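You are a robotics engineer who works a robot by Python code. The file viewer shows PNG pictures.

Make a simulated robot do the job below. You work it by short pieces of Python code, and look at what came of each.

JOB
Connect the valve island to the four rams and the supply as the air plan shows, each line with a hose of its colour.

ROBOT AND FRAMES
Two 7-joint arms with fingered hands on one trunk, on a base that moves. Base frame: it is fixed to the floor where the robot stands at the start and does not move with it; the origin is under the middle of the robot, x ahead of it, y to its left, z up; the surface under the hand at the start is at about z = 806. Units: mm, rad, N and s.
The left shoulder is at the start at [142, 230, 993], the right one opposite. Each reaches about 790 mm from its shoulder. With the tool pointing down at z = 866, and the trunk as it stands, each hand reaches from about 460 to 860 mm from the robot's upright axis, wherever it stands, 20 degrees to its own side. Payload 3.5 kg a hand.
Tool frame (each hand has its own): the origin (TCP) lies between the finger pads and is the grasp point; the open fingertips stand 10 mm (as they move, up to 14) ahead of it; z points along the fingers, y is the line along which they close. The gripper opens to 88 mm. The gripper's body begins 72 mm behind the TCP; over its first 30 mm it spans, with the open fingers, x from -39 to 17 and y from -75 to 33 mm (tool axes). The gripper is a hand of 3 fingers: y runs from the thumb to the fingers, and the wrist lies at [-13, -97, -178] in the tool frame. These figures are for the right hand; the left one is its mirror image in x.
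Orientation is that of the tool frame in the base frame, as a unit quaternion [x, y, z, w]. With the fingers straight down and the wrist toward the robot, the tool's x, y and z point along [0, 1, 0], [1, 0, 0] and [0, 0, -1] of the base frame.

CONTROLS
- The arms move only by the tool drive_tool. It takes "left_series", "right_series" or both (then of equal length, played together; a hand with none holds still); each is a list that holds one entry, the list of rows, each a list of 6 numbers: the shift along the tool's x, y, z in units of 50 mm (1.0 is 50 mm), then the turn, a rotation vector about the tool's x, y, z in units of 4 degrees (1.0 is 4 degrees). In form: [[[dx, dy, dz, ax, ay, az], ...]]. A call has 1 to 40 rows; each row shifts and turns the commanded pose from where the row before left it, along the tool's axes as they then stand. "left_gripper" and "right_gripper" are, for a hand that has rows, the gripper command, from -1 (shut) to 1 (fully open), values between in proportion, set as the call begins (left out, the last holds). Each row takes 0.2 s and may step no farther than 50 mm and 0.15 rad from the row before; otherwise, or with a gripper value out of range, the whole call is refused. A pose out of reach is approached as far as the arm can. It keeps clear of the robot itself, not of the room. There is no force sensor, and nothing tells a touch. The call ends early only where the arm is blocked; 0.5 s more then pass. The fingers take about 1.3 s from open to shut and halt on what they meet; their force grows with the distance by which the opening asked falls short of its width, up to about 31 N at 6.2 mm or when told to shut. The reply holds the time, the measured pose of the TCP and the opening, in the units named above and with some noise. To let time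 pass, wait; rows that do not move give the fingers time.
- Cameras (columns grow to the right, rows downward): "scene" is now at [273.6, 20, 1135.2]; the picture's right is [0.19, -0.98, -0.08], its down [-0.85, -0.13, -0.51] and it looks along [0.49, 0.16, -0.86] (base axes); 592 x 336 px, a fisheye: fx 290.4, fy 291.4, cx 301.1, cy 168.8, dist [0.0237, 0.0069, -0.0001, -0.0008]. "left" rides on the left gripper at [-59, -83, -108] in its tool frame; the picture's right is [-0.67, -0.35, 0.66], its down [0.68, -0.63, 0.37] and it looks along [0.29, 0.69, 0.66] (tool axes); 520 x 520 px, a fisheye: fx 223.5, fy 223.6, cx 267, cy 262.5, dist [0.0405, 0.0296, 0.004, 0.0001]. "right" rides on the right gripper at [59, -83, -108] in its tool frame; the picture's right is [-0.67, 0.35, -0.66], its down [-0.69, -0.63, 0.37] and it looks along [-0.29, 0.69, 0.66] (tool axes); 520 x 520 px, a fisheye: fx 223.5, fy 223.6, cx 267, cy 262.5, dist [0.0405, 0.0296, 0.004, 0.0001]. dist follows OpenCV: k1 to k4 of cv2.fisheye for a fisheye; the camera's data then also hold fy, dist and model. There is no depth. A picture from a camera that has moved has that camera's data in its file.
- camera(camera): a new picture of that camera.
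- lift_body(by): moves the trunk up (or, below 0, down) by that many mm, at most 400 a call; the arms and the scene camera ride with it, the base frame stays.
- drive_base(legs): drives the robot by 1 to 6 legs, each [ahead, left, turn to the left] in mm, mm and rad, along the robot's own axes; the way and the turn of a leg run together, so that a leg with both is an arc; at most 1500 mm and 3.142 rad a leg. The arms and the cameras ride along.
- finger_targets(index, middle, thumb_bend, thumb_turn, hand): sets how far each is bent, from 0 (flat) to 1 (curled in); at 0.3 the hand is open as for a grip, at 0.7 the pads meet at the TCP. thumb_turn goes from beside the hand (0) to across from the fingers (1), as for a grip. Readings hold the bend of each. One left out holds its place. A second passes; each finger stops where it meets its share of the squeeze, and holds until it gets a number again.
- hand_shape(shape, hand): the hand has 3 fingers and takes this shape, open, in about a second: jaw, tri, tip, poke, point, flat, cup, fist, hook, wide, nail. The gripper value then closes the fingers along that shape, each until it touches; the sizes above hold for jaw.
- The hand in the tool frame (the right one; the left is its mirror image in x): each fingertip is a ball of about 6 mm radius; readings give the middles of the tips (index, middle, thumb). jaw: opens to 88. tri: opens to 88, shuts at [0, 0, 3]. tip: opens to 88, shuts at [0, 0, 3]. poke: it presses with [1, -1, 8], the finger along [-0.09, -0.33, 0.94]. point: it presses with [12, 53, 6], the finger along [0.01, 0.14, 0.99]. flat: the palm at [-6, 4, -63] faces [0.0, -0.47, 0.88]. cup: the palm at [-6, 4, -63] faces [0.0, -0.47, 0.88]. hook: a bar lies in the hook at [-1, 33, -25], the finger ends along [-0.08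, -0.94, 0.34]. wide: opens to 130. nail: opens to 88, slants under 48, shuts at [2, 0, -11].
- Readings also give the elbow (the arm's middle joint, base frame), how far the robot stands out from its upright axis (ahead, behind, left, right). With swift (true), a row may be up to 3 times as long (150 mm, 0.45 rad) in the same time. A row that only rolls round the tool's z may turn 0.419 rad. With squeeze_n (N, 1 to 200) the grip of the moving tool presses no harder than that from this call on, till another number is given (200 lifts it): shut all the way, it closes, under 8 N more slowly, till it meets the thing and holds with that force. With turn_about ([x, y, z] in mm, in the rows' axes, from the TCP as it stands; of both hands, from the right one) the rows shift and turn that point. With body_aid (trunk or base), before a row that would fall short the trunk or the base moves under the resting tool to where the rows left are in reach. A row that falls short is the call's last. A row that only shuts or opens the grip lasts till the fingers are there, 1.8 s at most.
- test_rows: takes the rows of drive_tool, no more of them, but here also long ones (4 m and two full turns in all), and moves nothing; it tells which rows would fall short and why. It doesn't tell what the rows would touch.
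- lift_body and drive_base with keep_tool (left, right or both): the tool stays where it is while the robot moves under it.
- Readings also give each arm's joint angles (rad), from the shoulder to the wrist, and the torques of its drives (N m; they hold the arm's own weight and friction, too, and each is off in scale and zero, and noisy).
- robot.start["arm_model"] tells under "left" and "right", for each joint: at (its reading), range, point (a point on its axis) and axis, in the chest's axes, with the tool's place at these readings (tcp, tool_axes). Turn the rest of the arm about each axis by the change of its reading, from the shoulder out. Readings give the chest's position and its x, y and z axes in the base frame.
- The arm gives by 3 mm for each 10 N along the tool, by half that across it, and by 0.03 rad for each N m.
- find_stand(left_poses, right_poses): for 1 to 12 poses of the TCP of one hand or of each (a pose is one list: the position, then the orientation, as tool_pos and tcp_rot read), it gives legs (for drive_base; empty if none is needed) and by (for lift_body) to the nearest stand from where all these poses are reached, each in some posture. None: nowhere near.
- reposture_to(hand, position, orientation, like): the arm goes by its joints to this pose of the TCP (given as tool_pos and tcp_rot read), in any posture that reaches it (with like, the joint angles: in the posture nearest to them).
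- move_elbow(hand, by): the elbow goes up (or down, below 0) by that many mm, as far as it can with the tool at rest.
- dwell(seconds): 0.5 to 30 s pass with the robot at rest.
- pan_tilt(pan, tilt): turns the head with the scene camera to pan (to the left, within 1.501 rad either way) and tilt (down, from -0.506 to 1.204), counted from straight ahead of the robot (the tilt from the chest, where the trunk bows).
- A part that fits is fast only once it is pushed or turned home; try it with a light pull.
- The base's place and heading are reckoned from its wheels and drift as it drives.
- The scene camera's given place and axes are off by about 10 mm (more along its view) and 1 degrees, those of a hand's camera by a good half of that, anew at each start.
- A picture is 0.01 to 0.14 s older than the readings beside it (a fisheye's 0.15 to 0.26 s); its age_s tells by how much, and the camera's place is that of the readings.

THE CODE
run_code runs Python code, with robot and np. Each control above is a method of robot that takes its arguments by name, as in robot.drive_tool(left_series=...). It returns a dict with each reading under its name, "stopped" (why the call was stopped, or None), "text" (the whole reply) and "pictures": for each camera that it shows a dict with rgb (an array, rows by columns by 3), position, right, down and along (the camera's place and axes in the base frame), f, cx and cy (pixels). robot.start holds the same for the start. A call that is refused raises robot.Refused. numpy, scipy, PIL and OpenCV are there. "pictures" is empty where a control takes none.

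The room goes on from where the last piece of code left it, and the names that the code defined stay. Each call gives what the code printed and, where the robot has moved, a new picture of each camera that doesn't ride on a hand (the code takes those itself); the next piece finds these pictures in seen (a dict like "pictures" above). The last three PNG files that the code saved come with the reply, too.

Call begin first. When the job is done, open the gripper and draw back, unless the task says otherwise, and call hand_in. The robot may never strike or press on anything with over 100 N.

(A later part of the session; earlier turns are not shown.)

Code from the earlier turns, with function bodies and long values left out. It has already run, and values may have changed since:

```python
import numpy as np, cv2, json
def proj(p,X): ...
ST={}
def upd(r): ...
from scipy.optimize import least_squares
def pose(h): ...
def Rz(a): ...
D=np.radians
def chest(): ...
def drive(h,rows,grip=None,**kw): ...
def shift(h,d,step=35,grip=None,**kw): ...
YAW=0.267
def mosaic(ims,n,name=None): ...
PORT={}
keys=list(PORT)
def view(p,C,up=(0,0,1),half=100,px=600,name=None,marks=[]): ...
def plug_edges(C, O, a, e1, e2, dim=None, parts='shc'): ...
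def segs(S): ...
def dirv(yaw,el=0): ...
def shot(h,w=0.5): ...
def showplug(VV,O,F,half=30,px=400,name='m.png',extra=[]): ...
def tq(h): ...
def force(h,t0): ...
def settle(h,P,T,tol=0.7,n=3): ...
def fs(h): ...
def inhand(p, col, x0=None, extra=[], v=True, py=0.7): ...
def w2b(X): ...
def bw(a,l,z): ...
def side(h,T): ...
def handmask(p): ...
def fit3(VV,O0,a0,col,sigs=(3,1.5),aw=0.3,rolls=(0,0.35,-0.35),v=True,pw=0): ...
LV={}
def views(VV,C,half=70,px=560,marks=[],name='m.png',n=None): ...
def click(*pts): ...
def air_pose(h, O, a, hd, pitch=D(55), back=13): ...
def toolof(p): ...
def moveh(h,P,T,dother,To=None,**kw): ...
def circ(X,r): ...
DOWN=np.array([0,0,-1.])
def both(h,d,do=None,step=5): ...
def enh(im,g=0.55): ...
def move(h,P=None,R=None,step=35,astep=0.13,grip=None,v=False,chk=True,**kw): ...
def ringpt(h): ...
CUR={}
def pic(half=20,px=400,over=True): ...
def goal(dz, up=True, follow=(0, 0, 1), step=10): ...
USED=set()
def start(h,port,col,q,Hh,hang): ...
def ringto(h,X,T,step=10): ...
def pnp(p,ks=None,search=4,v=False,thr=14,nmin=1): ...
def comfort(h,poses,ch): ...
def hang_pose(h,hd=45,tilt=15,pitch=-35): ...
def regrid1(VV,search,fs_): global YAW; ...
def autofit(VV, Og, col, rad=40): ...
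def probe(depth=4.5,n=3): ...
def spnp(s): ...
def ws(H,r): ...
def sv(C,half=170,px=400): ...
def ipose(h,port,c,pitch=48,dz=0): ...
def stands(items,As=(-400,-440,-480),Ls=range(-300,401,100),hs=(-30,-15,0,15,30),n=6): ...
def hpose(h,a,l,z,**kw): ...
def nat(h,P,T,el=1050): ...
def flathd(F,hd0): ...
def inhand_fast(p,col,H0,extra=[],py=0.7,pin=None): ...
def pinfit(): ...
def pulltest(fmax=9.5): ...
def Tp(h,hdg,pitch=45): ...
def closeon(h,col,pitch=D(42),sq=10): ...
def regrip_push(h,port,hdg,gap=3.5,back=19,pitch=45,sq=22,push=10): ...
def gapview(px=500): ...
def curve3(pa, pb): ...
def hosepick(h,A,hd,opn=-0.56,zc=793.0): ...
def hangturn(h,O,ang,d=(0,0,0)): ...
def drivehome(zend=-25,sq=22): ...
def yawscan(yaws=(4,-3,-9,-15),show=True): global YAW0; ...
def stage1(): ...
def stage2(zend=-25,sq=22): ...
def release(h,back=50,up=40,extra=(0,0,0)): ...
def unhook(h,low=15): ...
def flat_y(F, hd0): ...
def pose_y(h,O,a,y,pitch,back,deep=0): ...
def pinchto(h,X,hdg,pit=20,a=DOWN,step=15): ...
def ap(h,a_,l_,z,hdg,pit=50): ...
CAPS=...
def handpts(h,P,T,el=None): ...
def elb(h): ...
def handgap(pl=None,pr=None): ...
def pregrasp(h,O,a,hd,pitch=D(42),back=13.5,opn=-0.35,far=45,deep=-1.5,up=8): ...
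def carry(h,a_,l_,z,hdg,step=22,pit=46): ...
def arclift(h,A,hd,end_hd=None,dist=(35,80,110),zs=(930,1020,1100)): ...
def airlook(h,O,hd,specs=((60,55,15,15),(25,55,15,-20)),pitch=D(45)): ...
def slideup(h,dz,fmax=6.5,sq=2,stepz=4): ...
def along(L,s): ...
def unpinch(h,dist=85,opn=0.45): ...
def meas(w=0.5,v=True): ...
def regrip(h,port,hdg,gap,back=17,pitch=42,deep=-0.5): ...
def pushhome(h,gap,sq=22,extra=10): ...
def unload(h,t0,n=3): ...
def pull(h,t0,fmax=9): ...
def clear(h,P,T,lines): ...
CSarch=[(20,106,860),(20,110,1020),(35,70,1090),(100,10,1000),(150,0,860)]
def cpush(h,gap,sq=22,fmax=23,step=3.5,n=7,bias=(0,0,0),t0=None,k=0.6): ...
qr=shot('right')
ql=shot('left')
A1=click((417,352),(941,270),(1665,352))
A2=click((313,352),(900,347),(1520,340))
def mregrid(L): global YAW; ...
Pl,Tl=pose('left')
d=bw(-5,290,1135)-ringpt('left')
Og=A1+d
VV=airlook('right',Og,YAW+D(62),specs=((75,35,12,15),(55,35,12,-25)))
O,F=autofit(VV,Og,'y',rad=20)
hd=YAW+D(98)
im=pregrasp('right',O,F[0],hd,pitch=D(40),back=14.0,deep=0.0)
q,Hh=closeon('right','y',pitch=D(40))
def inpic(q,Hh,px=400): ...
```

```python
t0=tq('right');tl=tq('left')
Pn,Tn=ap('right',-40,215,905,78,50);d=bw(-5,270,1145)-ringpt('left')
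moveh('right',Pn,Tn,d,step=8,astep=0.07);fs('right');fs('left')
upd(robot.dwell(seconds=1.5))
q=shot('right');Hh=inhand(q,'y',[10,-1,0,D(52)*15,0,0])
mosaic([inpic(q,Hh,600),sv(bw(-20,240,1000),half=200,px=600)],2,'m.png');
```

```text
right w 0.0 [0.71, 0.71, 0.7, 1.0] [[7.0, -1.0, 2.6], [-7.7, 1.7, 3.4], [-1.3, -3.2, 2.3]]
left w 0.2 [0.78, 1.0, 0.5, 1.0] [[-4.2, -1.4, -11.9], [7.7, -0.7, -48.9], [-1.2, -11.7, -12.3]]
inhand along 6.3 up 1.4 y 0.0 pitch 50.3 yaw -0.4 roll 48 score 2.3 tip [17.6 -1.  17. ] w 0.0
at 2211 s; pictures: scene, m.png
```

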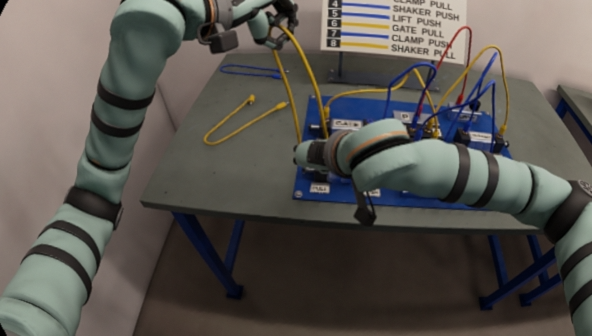

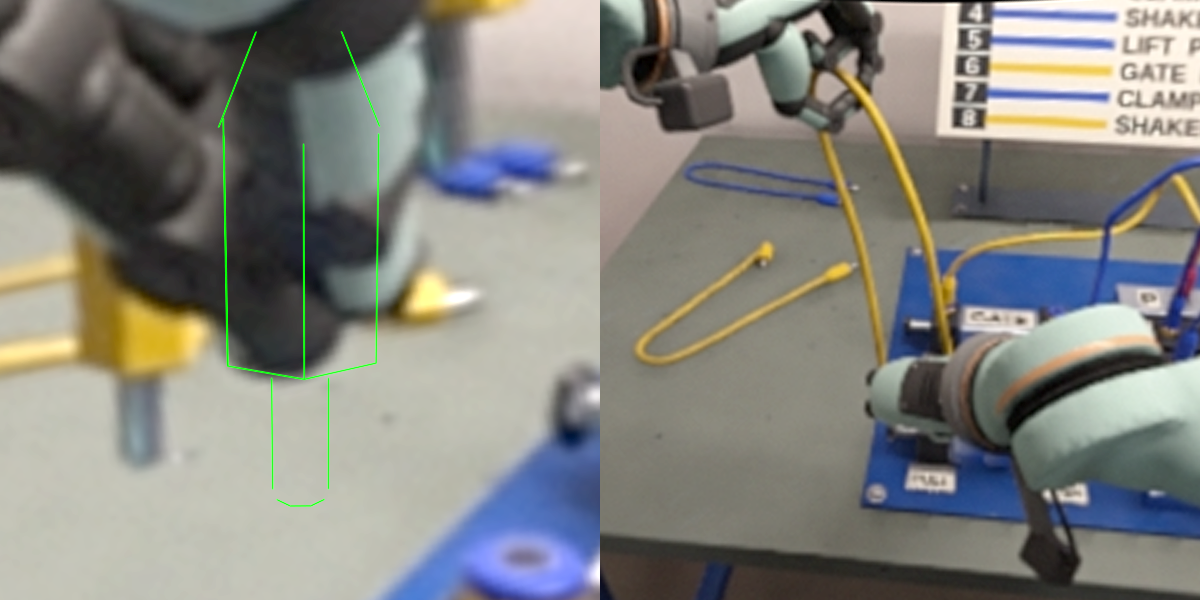

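```python
P,T=pose('right');drive('right',[[0]*6],-0.35,squeeze_n=10);move('right',P+75*side('right',T)+[0,0,5],T,step=15)
print(comfort('left',[hpose('left',-25,250,1150,hd=h_) for h_ in(0,)],chest())[0],comfort('left',[hpose('left',-25,250,1150,hd=h_) for h_ in(-15,)],chest())[0])
ringto('left',bw(-20,250,1150),hang_pose('left',hd=-10),step=10);upd(robot.dwell(seconds=5))
qr=shot('right');ql=shot('left')
views([shot('scene'),qr,ql],bw(-30,230,930),half=150,px=600)
```

```text
0.2628548269745268 0.25758143145219503
at 2224 s; pictures: scene, m.png
```

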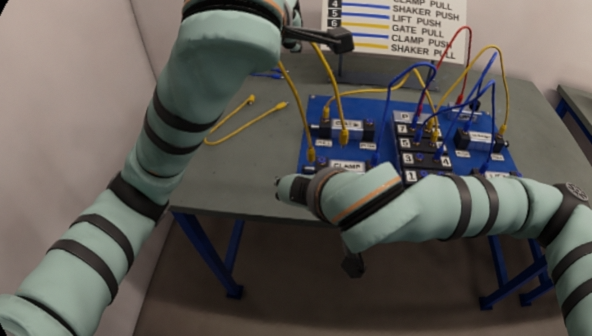

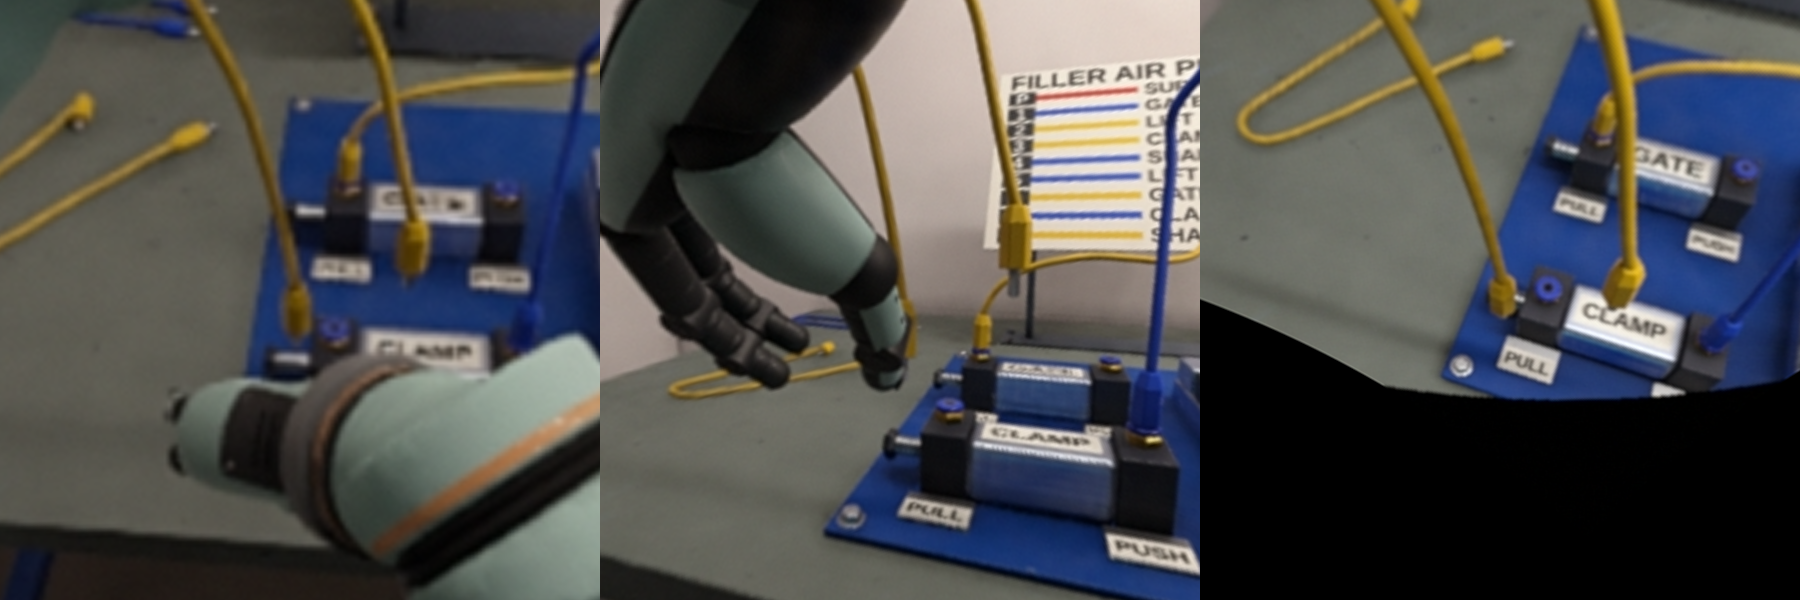

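```python
A1=click((413,275),(1013,267),(1620,305));A2=click((298,335),(1502,315))
print(w2b(A1),A1[2],w2b(A2),A2[2],w2b(ringpt('left')))
VV=airlook('right',A2,YAW+D(55),specs=((80,40,12,15),(60,40,12,-25)))
O,F=autofit(VV,A2,'y',rad=20);print(w2b(O));showplug(VV,O,F);hd=flathd(F,YAW+D(55))
```

```text
click [311.8 200.1 946.7] [0.7 1.2 1.6]
click [295.4 254.  897.4] [0.2 0.4]
[-23.3 174.6   0. ] 946.6727278953454 [-24.  230.9   0. ] 897.3839131275204 [-19.3 250.5   0. ]
Traceback (most recent call last):
  File "code336", line 3, in <module>
    VV=airlook('right',A2,YAW+D(55),specs=((80,40,12,15),(60,40,12,-25)))
  File "code236", line 17, in airlook
    if g<8:raise Short('hands too near %d'%g)
           ^^^^^^^^^^^^^^^^^^^^^^^^^^^^^^^^^^
Short: hands too near -38
at 2224 s; pictures: none, as the robot has not moved
```

```python
print(CAPS)
print(handgap())
for hh,tilt,pit in((-10,15,-35),(-10,15,-20),(-10,-15,-25),(5,15,-35),(5,15,-20),(20,15,-35)):
    pl=hpose('left',-20,250,1150,hd=hh,tilt=tilt,pitch=pit)
    print(hh,tilt,pit,'%.2f'%comfort('left',[pl],chest())[0],[[handgap(pl=pl,pr=air_pose('right',A2,DOWN,YAW+D(hr),D(p)))[0] for hr in(50,65,80)] for p in(40,55)])
```

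```text
[((-3, 0, -60), (-8, -45, -115), 33), ((-8, -45, -115), (-13, -97, -178), 38), ((59, -83, -108), (59, -83, -108), 20), ((59, -83, -108), (20, -85, -150), 8), ((0, 20, 3), (0, 46, -35), 16), ((0, 46, -35), (0, 28, -70), 20), ((0, -20, 3), (0, -42, -25), 9), ((0, -42, -25), (0, -42, -70), 17)]
(96, np.int64(2), np.int64(8))
-10 15 -35 0.19 [[57, 89, 95], [60, 59, 66]]
-10 15 -20 0.12 [[72, 106, 111], [67, 73, 81]]
-10 -15 -25 1.35 [[39, 67, 93], [37, 60, 54]]
5 15 -35 0.22 [[77, 94, 104], [58, 66, 81]]
5 15 -20 0.04 [[86, 110, 115], [70, 79, 89]]
20 15 -35 0.13 [[93, 104, 113], [66, 81, 89]]
at 2224 s; pictures: none, as the robot has not moved
```

```python
VV=airlook('right',A2,YAW+D(70),specs=((65,35,8,12),(60,40,8,-25)))
O,F=autofit(VV,A2,'y',rad=20);print(w2b(O));showplug(VV,O,F);hd=flathd(F,YAW+D(58))
```

```text
coarse [303.4 258.  897.4] 2.27
fit3 [301.1 257.9 897.6] a [0.01, 0.01, -1.0] score 27.1
[-17.5 233.2   0. ]
flat heading 53
at 2228 s; pictures: scene, m.png
```

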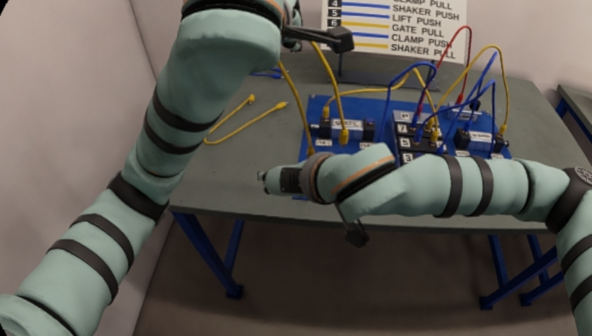

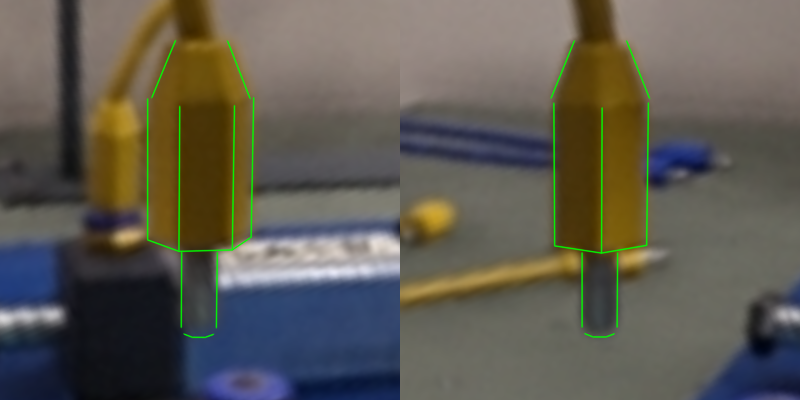

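```python
im=pregrasp('right',O,F[0],hd,pitch=D(36),back=13.0,deep=-0.5)
q,Hh=closeon('right','y',pitch=D(44))
mosaic([im,inpic(q,Hh)],2,'m.png');
```

```text
hand gap [38, 63]
grasp err [0.9 1.  1. ] n 0
right w 6.3 [0.68, 0.69, 0.65, 1.0] [[7.0, 6.8, 4.2], [-7.3, 7.1, 3.2], [-0.4, -14.2, 3.1]]
inhand along 9.2 up -0.6 y 0.1 pitch 55.2 yaw -4.9 roll 11 score 17.4 tip [16.7 -4.4 22.3] w 4.8
at 2235 s; pictures: scene, m.png
```

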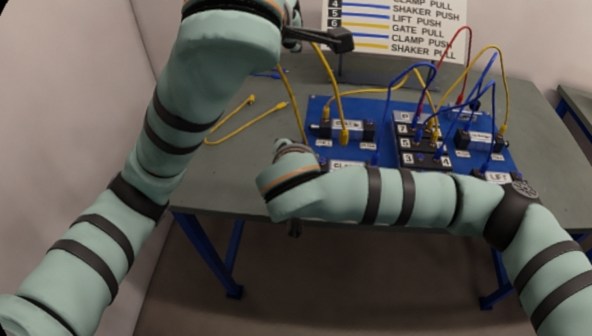

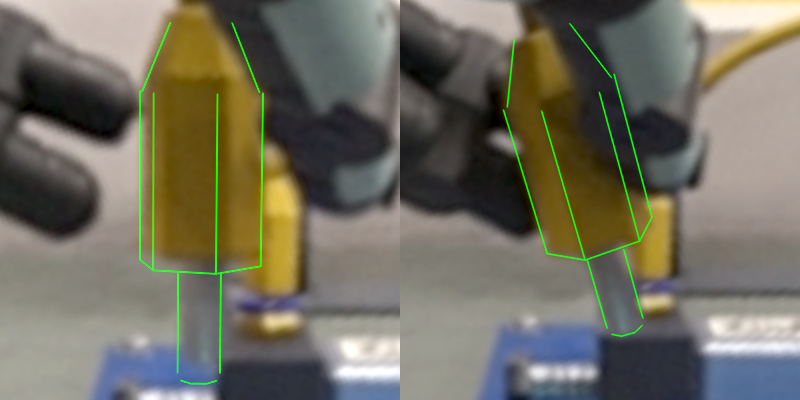

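```python
drive('right',[[0]*6],-0.35,squeeze_n=10);upd(robot.dwell(seconds=1.5))
q1=shot('right');q1['mask']=handmask(q1)
Pg,Tg=pose_y('right',O,DOWN,dirv(hd+D(22)),D(50),15,0);move('right',Pg+12*side('right',Tg),Tg,step=8,astep=0.08);q2=shot('right');q2['mask']=handmask(q2)
Pg,Tg=pose_y('right',O,DOWN,dirv(hd-D(5)),D(50),15,0);move('right',Pg+12*side('right',Tg),Tg,step=8,astep=0.08);q3=shot('right');q3['mask']=handmask(q3)
O2,F2=fit3([q2,q3],O,DOWN,'y',sigs=(2,1.2));print(O2-O);showplug([q1,q2,q3],O2,F2);hd2=flathd(F2,YAW+D(58))
```

```text
fit3 [299.6 254.2 899.1] a [0.07, -0.07, -1.0] score 18.7
[-1.5 -3.7  1.5]
flat heading 56
at 2242 s; pictures: scene, m.png
```

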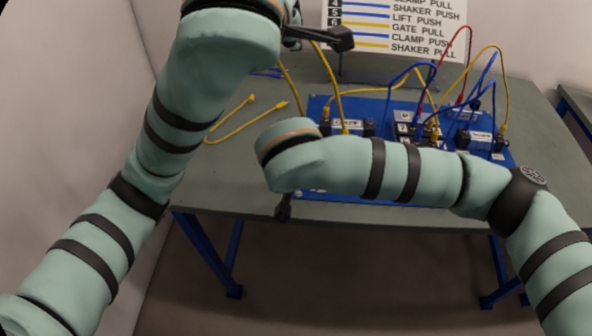

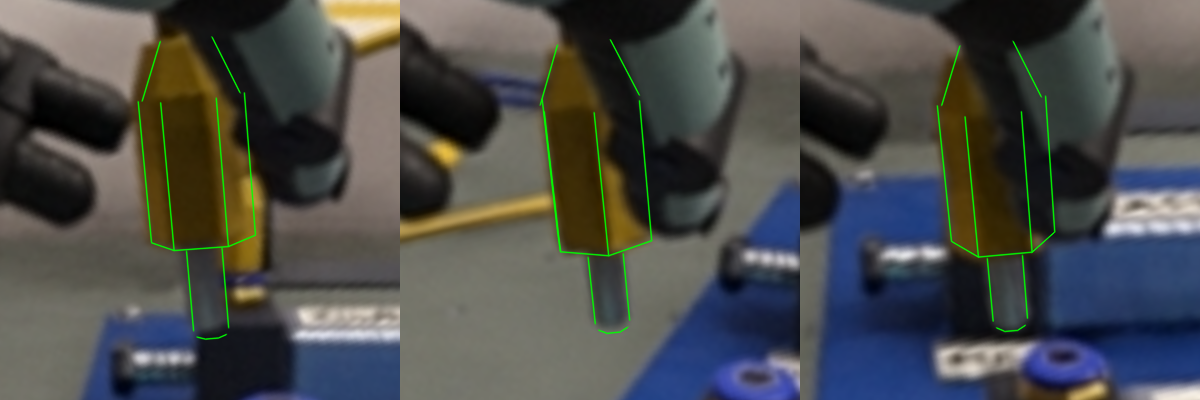

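```python
Pg,Tg=pose_y('right',O2,F2[0],dirv(hd2),D(42),15,-0.5);move('right',Pg,Tg,step=6,astep=0.08);settle('right',Pg,Tg)
q0=shot('right');im=enh(view(q0,O2+[0,0,8],half=25,px=400,marks=segs(plug_edges(q0['position'],O2,*F2))),0.7)
q,Hh=closeon('right','y',pitch=D(48))
mosaic([im,inpic(q,Hh)],2,'m.png');
```

```text
right w 9.6 [0.67, 0.67, 0.65, 1.0] [[8.4, 9.5, 2.6], [-6.8, 9.6, 2.8], [-0.3, -10.9, 1.7]]
inhand along 13.1 up -0.4 y -0.0 pitch 54.9 yaw -3.9 roll -16 score 19.4 tip [18.3 -2.3 25. ] w 7.9
at 2248 s; pictures: scene, m.png
```

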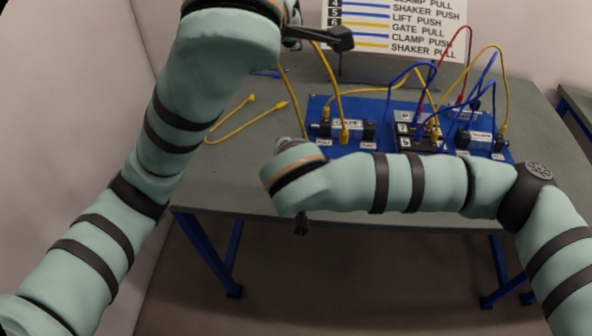

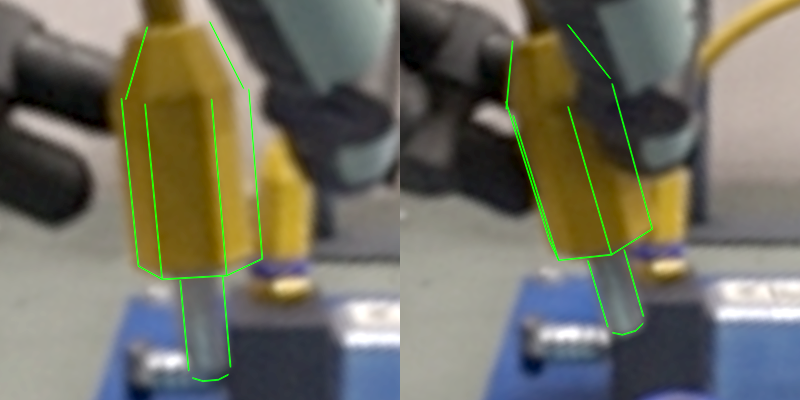

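```python
start('right','CL','y',q,Hh,'left');YAW0=0.
meas()
shift('left',12*dirv(YAW+D(-35))+[0,0,-5],step=6)
goal(12,follow=(1,1,1),step=8);meas();print(handgap())
r=pnp(shot('left'),v=True);X=PORT['CL'];P,T=toolof(CUR['q'])
mosaic([pic(25,500),enh(view(r,X+[0,0,12],half=45,px=500,marks=[circ(X,3.5)]+segs(plug_edges(r['position'],P+T@CUR['H']['O'],*[T@f for f in CUR['H']['F']]))),0.7)],2,'m.png');
```

```text
t2249 n0 along 13.4 up -0.7 pitch 59 yaw -1 sc 18 | lean fw 17 rt 13 | tip fw -34.9 rt -8.1 z 29.0
t2252 n2 along 13.7 up -1.5 pitch 58 yaw -1 sc 23 | lean fw -1 rt -0 | tip fw -0.7 rt 1.4 z 11.3
(40, np.int64(2), np.int64(8))
pnp ['GS'] [ 0.   0.8  0.  -0.1 -0.7  0.4] res [0.4]
at 2253 s; pictures: scene, m.png
```

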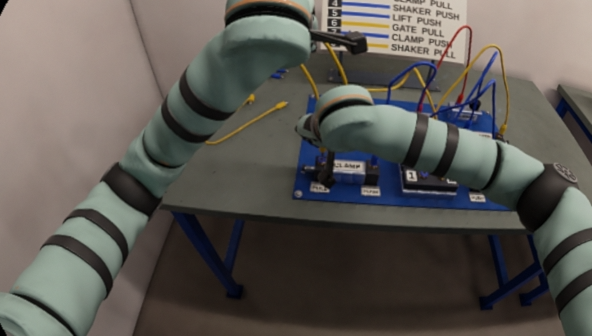

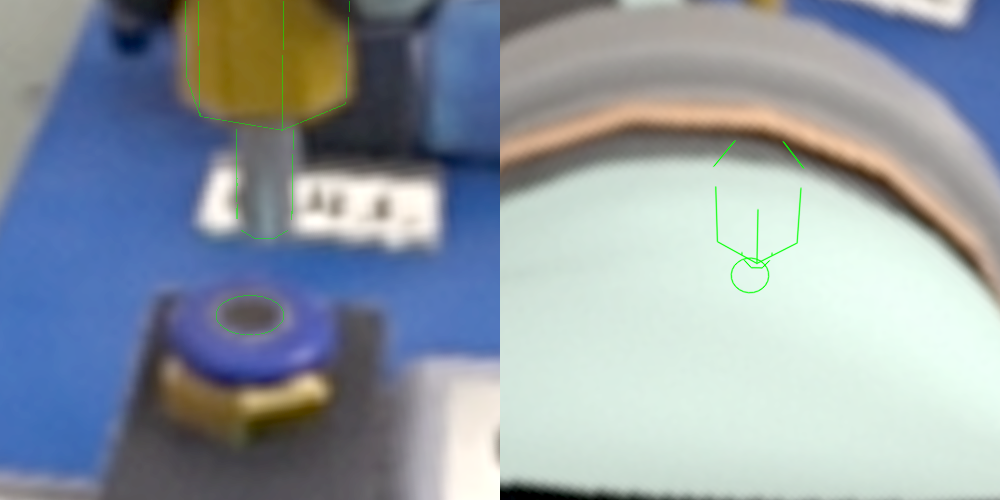

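```python
goal(6,follow=(1,1,1));meas();CUR['far']=False
ims=probe(depth=5,n=2);mosaic(ims,3,'m.png');
```

```text
t2254 n1 along 13.4 up -1.3 pitch 60 yaw -0 sc 24 | lean fw 2 rt 1 | tip fw 0.3 rt 0.3 z 6.1
t2255 n0 along 13.4 up -0.8 pitch 63 yaw -0 sc 23 | lean fw 4 rt 3 | tip fw 1.0 rt 0.5 z 2.5
t2257 n0 along 12.1 up -0.5 pitch 67 yaw 0 sc 22 | lean fw 7 rt 5 | tip fw 0.9 rt 0.1 z -0.3
probe: hand z -1.8 F [ 0.   1.3 -7.6]
at 2257 s; pictures: scene, m.png
```

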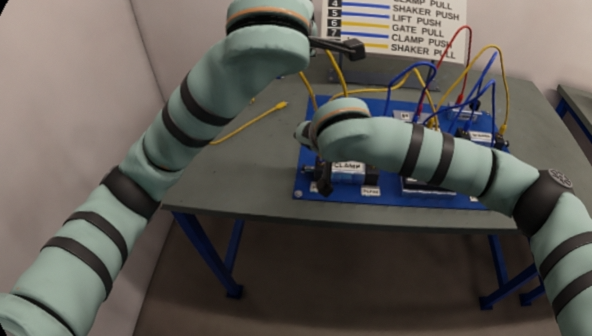

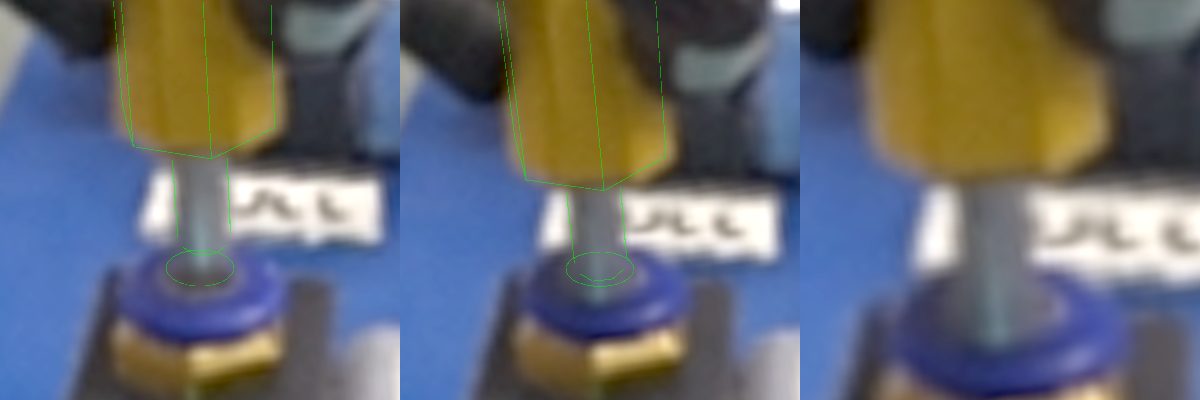

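```python
both('right',[0,0,8],step=8);meas();R=yawscan(yaws=(8,2,-4,-10))
```

```text
t2258 n0 along 13.2 up -0.2 pitch 65 yaw -0 sc 24 | lean fw 6 rt 4 | tip fw -0.3 rt 0.3 z 3.2
yaw 8 pitch 73 up -0.7 y 0.0 sc 23.1 | lean fw 16 rt 3 | tip fw 5.4 rt 0.1 z 3.1
yaw 2 pitch 67 up -0.1 y 0.0 sc 23.5 | lean fw 8 rt 4 | tip fw 0.7 rt 0.2 z 3.3
yaw -4 pitch 61 up -0.2 y 0.2 sc 23.6 | lean fw 0 rt 4 | tip fw -2.9 rt 0.5 z 3.2
yaw -10 pitch 54 up -0.3 y 0.2 sc 23.0 | lean fw -9 rt 4 | tip fw -7.7 rt 0.5 z 3.3
at 2258 s; pictures: scene, m.png
```

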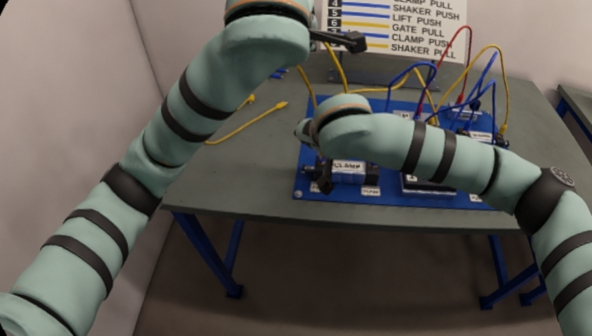

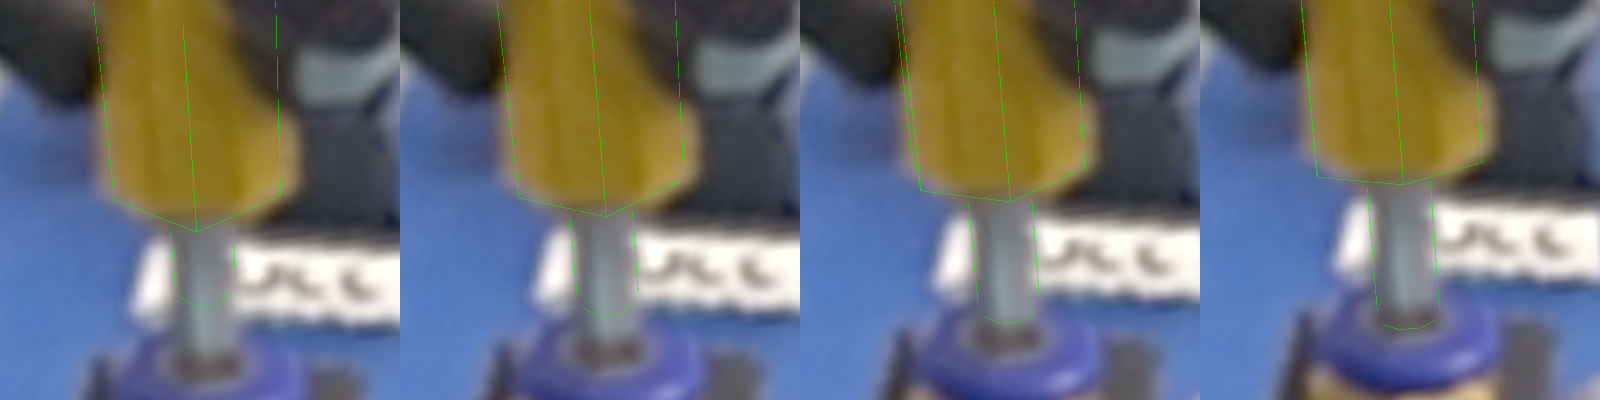

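```python
R=yawscan(yaws=(-5.3,),show=False);CUR['H']=R[0];YAW0=D(-5.3)
meas();goal(3.5,follow=(1,1,1));meas()
ims=probe(depth=5,n=1);mosaic(ims,3,'m.png');
```

```text
yaw -5 pitch 60 up -0.2 y 0.3 sc 23.5 | lean fw -1 rt 4 | tip fw -3.8 rt 0.5 z 3.2
t2259 n0 along 13.0 up -0.2 pitch 60 yaw -5 sc 24 | lean fw -1 rt 5 | tip fw -3.9 rt 0.5 z 3.3
t2260 n0 along 12.5 up -0.1 pitch 60 yaw -5 sc 23 | lean fw -0 rt 0 | tip fw 0.7 rt -1.1 z 5.7
t2262 n0 along 11.9 up 0.4 pitch 62 yaw -5 sc 23 | lean fw 2 rt 1 | tip fw 0.7 rt -0.4 z -3.9
probe: hand z -4.6 F [ 0.1  0.3 -4.7]
at 2262 s; pictures: scene, m.png
```

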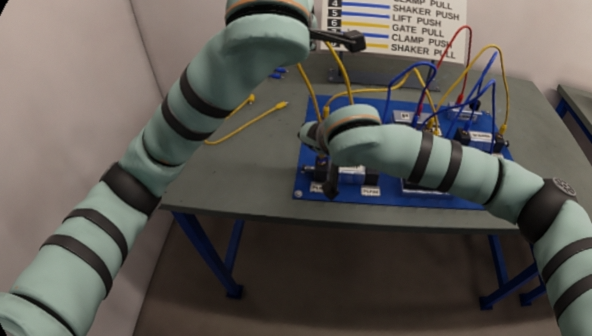

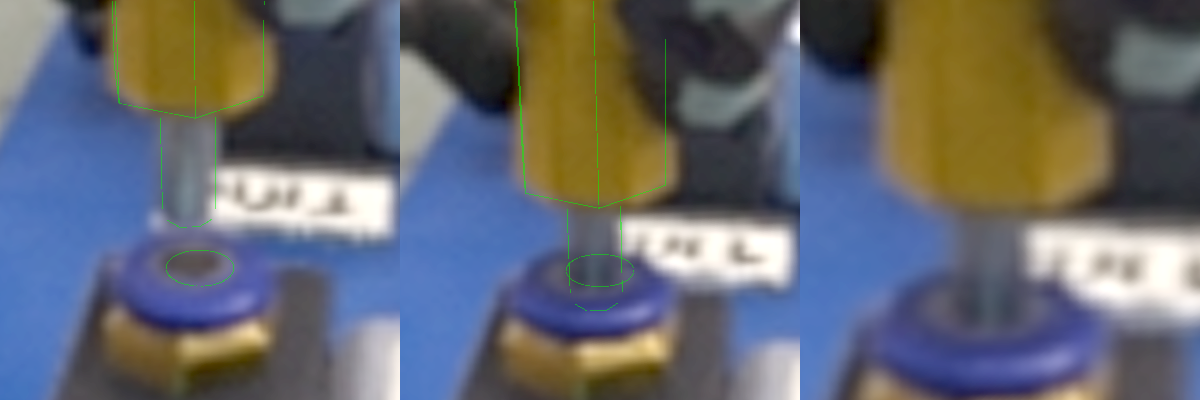

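```python
ims,lean=stage1();fs('right');shift('left',[0,0,-8],step=5);mosaic(ims,2,'m.png');print(lean)
```

```text
pin: along 10.5 up 0.2 y -0.4 pitch 63 yaw -4 sc 21 | lean fw 3 rt 1 | face z 8.5
hz -8.6 F [-0.4 -1.7 -8.9]
right w 8.9 [0.67, 0.69, 0.65, 1.0] [[7.3, 8.8, 3.0], [-7.8, 7.5, 3.3], [-1.0, -9.5, 2.0]]
3.5373275309673575
at 2264 s; pictures: scene, m.png
```

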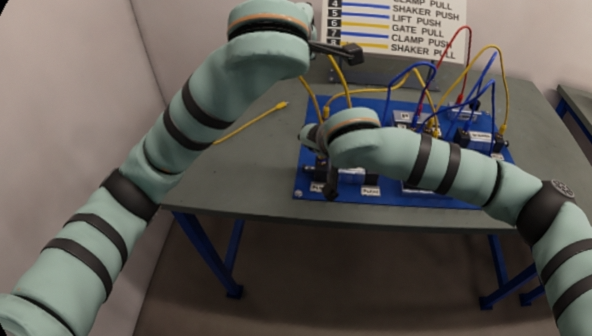

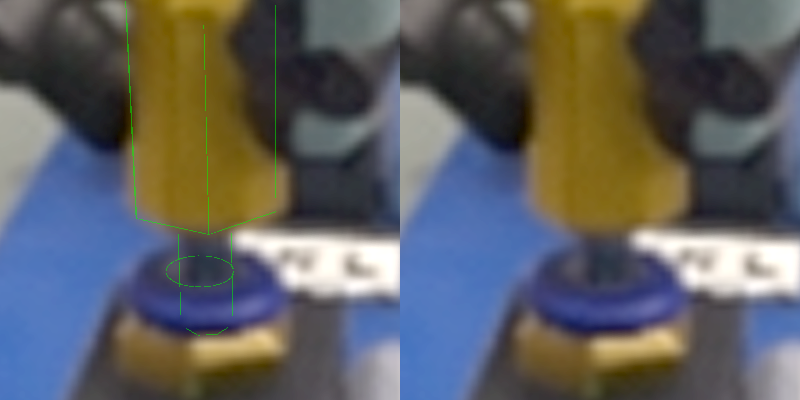

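```python
CUR['hang']=None
def cpush(h,gap,sq=22,fmax=23,step=3.5,n=7,bias=(0,0,0),t0=None,k=0.6):
    drive(h,[[0]*6],-1,squeeze_n=sq);t0=tq(h) if t0 is None else t0;P0,T0=pose(h);CUR['t0']=t0;P=P0;f0=np.array(ST[h+'_bends'][:3]) if h+'_bends' in ST else None
    for i in range(n):
        e=(P0+np.array(bias)-P)*[1,1,0];e=e*min(1,1.0/max(np.linalg.norm(e),1e-6));shift(h,k*e+[0,0,-step],step=6);P,T=pose(h);F_=force(h,t0)
        print('dz %.1f exy %s F %s'%(P[2]-P0[2],np.round((P-P0)[:2],1),np.round(F_,1)),end=' ');fs(h)
        if -F_[2]>fmax or P0[2]-P[2]>gap+2.5 or np.linalg.norm((P-P0)[:2])>3:break
    unload(h,t0)
cpush('right',8.5,sq=16,fmax=16,step=3,n=3,t0=CUR['t0'])
meas(v=False);pinfit();mosaic([pic(),pic(over=False)],2,'m.png');
```

```text
dz -2.1 exy [0.1 0. ] F [  0.1  -0.7 -10.9] right w 7.6 [0.67, 0.7, 0.66, 1.0] [[7.3, 8.8, 3.0], [-6.9, 6.9, 2.4], [-1.0, -9.5, 2.0]]
dz -4.7 exy [-1.1 -0.1] F [ -0.4  -0.6 -15.3] right w 7.6 [0.67, 0.7, 0.66, 1.0] [[7.3, 8.8, 3.0], [-6.9, 6.9, 2.4], [-1.4, -10.1, 2.8]]
dz -5.8 exy [-0.5  1.9] F [  1.2   0.5 -14.2] right w 7.3 [0.68, 0.7, 0.66, 1.0] [[6.8, 8.3, 2.9], [-6.9, 6.9, 2.4], [-1.4, -10.1, 2.8]]
unloaded [ 3.   2.4 -3.7]
pin: along 11.5 up 0.5 y 0.2 pitch 68 yaw -7 sc 20 | lean fw 4 rt 7 | face z 1.5
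at 2268 s; pictures: scene, m.png
```

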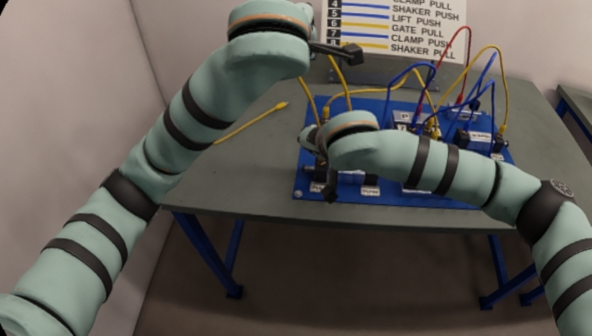

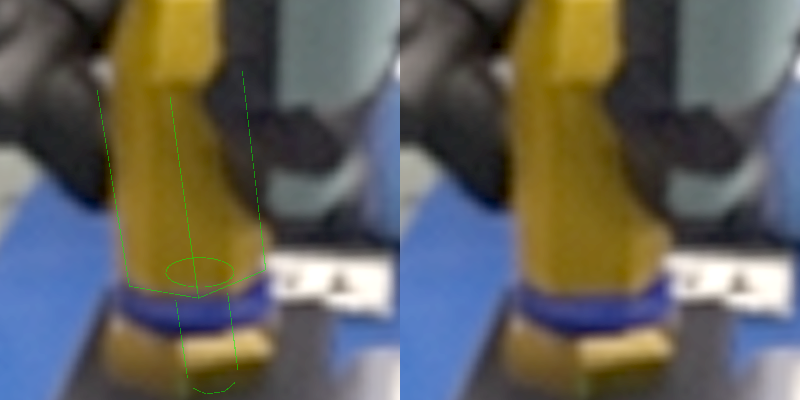

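```python
X=PORT['CL'];q5=pull('right',CUR['t0']);fs('right')
drive('right',[[0]*6],-0.35,squeeze_n=10)
Pg,Tg=pose_y('right',X,DOWN,dirv(YAW+D(60)),D(42),15,0);move('right',Pg+10*side('right',Tg),Tg,step=6,astep=0.07);q6=shot('right')
mosaic([enh(view(k,X+[0,0,10],half=25,px=500),0.65) for k in (q5,q6)],2,'m.png');
```

```text
pull dz 1.0 Fz -0.1; pull dz 2.1 Fz 3.6; pull dz 2.3 Fz 7.0; pull dz 2.3 Fz 10.0;right w 6.4 [0.67, 0.7, 0.65, 1.0] [[6.6, 8.7, 2.4], [-6.9, 5.7, 2.4], [1.1, -11.2, 1.7]]
at 2275 s; pictures: scene, m.png
```

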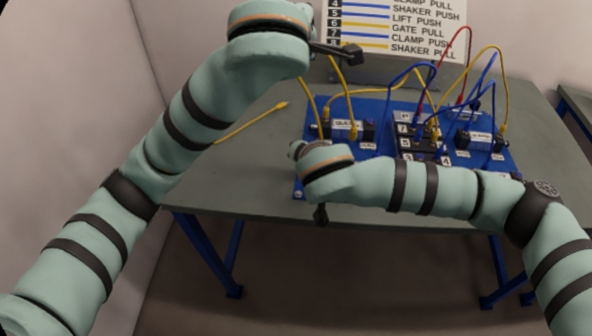

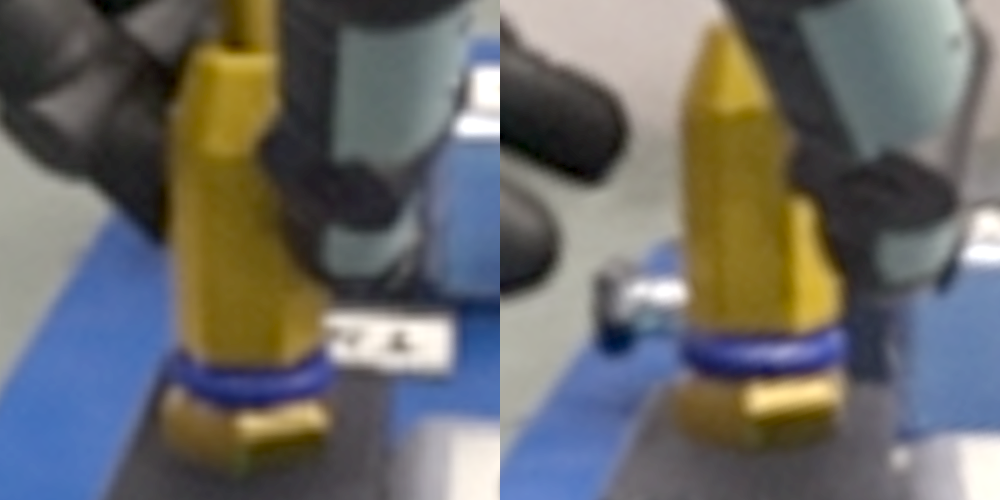

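```python
USED.add('CL')
P,T=pose('right');move('right',P+25*side('right',T)+[0,0,5],T,step=10)
move('right',*ap('right',-110,225,905,75,48),step=20)
print(w2b(ringpt('left')),ringpt('left')[2])
ringto('left',bw(-15,215,1100),hang_pose('left',hd=8),step=8);upd(robot.dwell(seconds=5))
qr=shot('right');ql=shot('left')
views([shot('scene'),qr,ql],bw(-20,170,930),half=150,px=600)
```

```text
[ 30.2 235.5   0. ] 1111.941184238168
at 2286 s; pictures: scene, m.png
```

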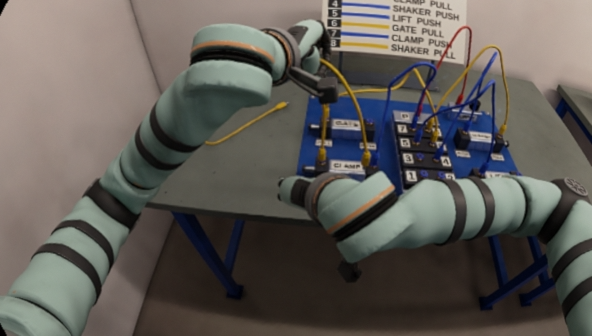

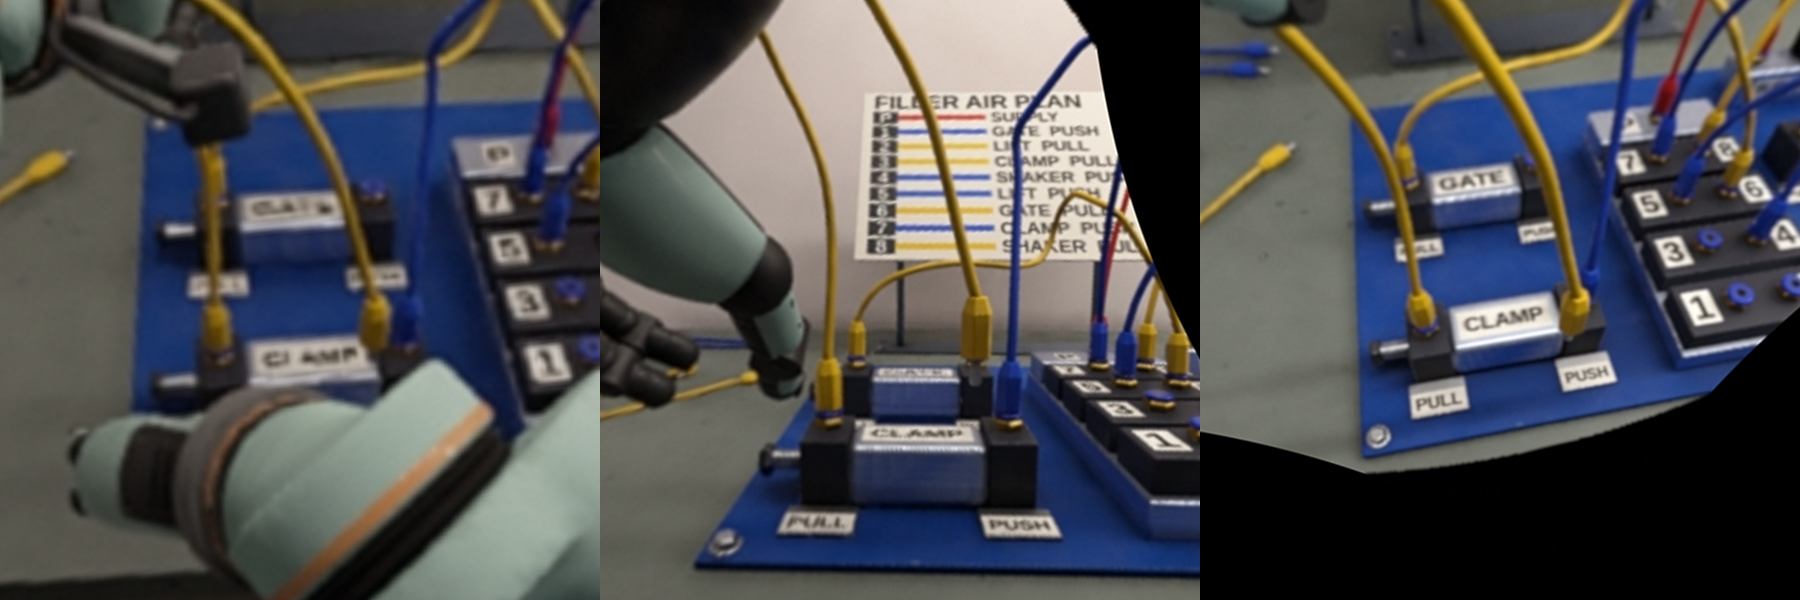

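```python
A1=click((375,348),(976,360),(1572,335));print(w2b(A1),A1[2])
for hr in(50,65,80,95):print(hr,handgap(pr=air_pose('right',A1,DOWN,YAW+D(hr),D(42)))[0],clear('right',*air_pose('right',A1,DOWN,YAW+D(hr),D(42)),[CSarch,[(20,214,860),(20,220,1000)]]))
```

```text
click [315.3 157.2 902.5] [0.6 0.7 0.7]
[-31.8 132.4   0. ] 902.5180699909616
50 56 [40, 34]
65 80 [45, 46]
80 98 [46, 60]
95 106 [41, 67]
at 2286 s; pictures: none, as the robot has not moved
```

```python
VV=airlook('right',A1,YAW+D(75),specs=((60,30,8,12),(55,35,8,-22)))
O,F=autofit(VV,A1,'y',rad=16);print(w2b(O));showplug(VV,O,F);hd=flathd(F,YAW+D(68))
```

```text
coarse [327.3 161.2 902.5] 2.32
fit3 [324.2 159.1 902.4] a [-0.0, 0.02, -1.0] score 27.4
[-22.7 131.8   0. ]
flat heading 67
at 2290 s; pictures: scene, m.png
```

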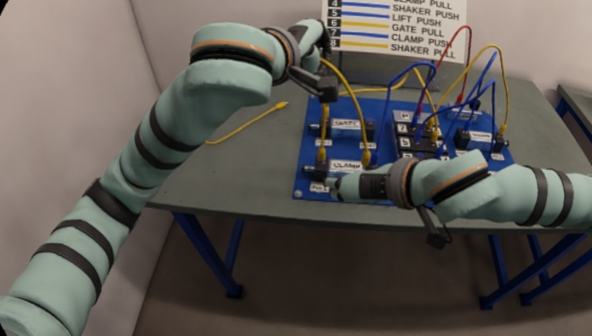

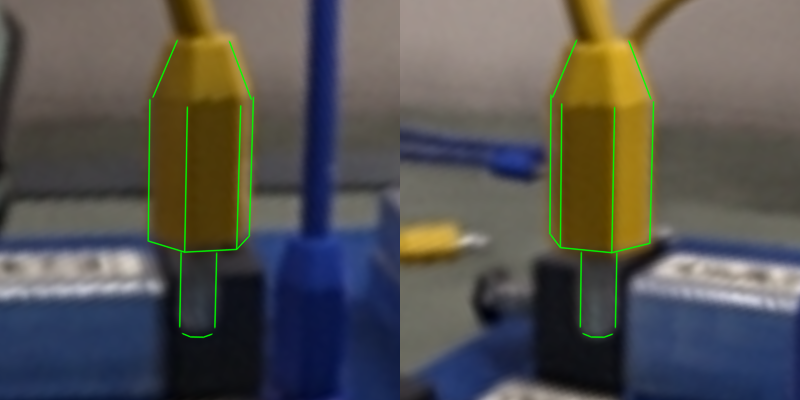

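```python
im=pregrasp('right',O,F[0],hd,pitch=D(38),back=15.0,deep=0.3)
q,Hh=closeon('right','y',pitch=D(48))
mosaic([im,inpic(q,Hh)],2,'m.png');
```

```text
hand gap [87, 89]
grasp err [ 1.3 -0.4 -0.8] n 1
right w 5.9 [0.67, 0.7, 0.65, 1.0] [[6.5, 8.1, 4.1], [-7.2, 5.5, 2.4], [0.2, -13.2, 3.3]]
inhand along 10.5 up 2.4 y 0.2 pitch 57.8 yaw -7.5 roll -13 score 21.6 tip [19.  -5.6 22.6] w 4.8
at 2297 s; pictures: scene, m.png
```

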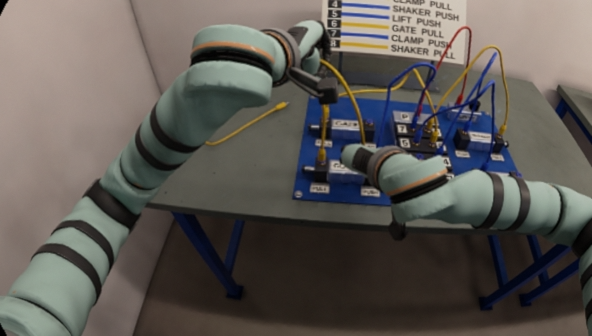

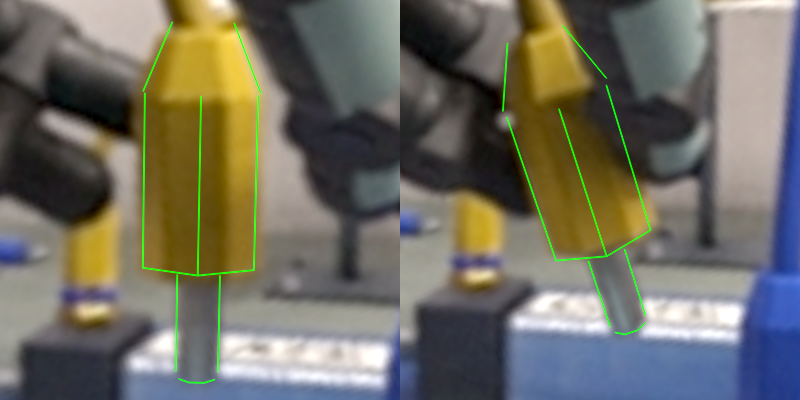

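```python
drive('right',[[0]*6],-0.35,squeeze_n=10);P,T=pose('right');shift('right',2.8*side('right',T)+[0,0,1.0]);upd(robot.dwell(seconds=1.5))
q0=shot('right');im=enh(view(q0,O+[0,0,8],half=25,px=400,marks=segs(plug_edges(q0['position'],O,*F))),0.7)
q,Hh=closeon('right','y',pitch=D(48))
mosaic([im,inpic(q,Hh)],2,'m.png');
```

```text
right w 5.5 [0.67, 0.68, 0.66, 1.0] [[8.5, 7.1, 3.5], [-6.4, 9.5, 3.0], [-1.3, -11.5, 2.3]]
inhand along 13.2 up -0.6 y -0.0 pitch 59.3 yaw -10.9 roll -21 score 21.3 tip [17.3 -7.8 26.5] w 4.3
at 2303 s; pictures: scene, m.png
```

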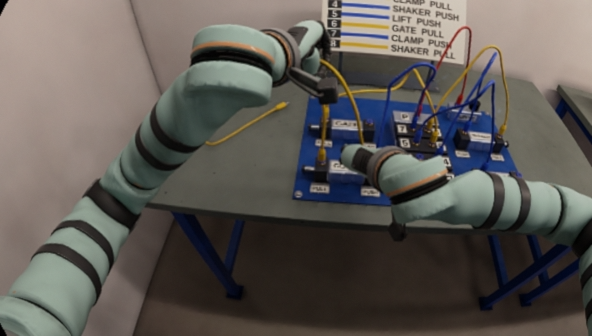

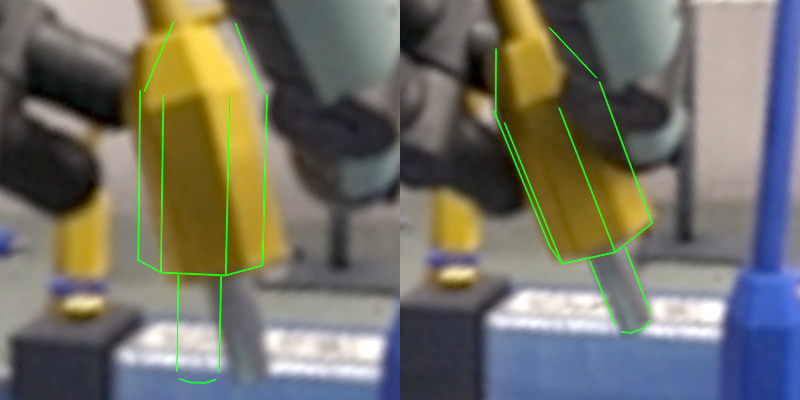

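```python
start('right','3','y',q,Hh,'left');YAW0=D(-5)
Pn,Tn=ap('right',-45,100,905,62,56);d=bw(-5,190,1085)-ringpt('left');Pl,Tl=pose('left');print(handgap(pl=(Pl+d,Tl),pr=(Pn,Tn)))
moveh('right',Pn,Tn,d,step=8,astep=0.06);fs('right')
drive('left',[[0]*6],0.8);upd(robot.dwell(seconds=0.5));ql0=shot('left')
P,T=pose('left');move('left',P-30*T[:,2],T,step=8);move('left',P-70*T[:,2]+[0,0,10],T,step=14)
ql=shot('left');CUR['hang']=None;meas();fs('right')
mosaic([enh(view(ql0,bw(-5,190,1060),half=130,px=500),0.7),enh(view(ql,bw(-5,170,1020),half=200,px=500),0.7),inpic(CUR['q'],CUR['H'],500)],3,'m.png');
```

```text
(69, np.int64(2), np.int64(8))
right w 4.9 [0.67, 0.69, 0.66, 1.0] [[8.3, 6.7, 4.1], [-7.1, 6.7, 3.4], [0.2, -11.8, 2.9]]
t2311 n3 along 13.6 up 0.3 pitch 71 yaw -5 sc 25 | lean fw 13 rt 8 | tip fw -116.2 rt -63.4 z 26.7
right w 4.8 [0.66, 0.68, 0.66, 1.0] [[7.1, 8.0, 3.8], [-7.3, 8.1, 2.7], [-1.0, -11.5, 2.5]]
at 2311 s; pictures: scene, m.png
```

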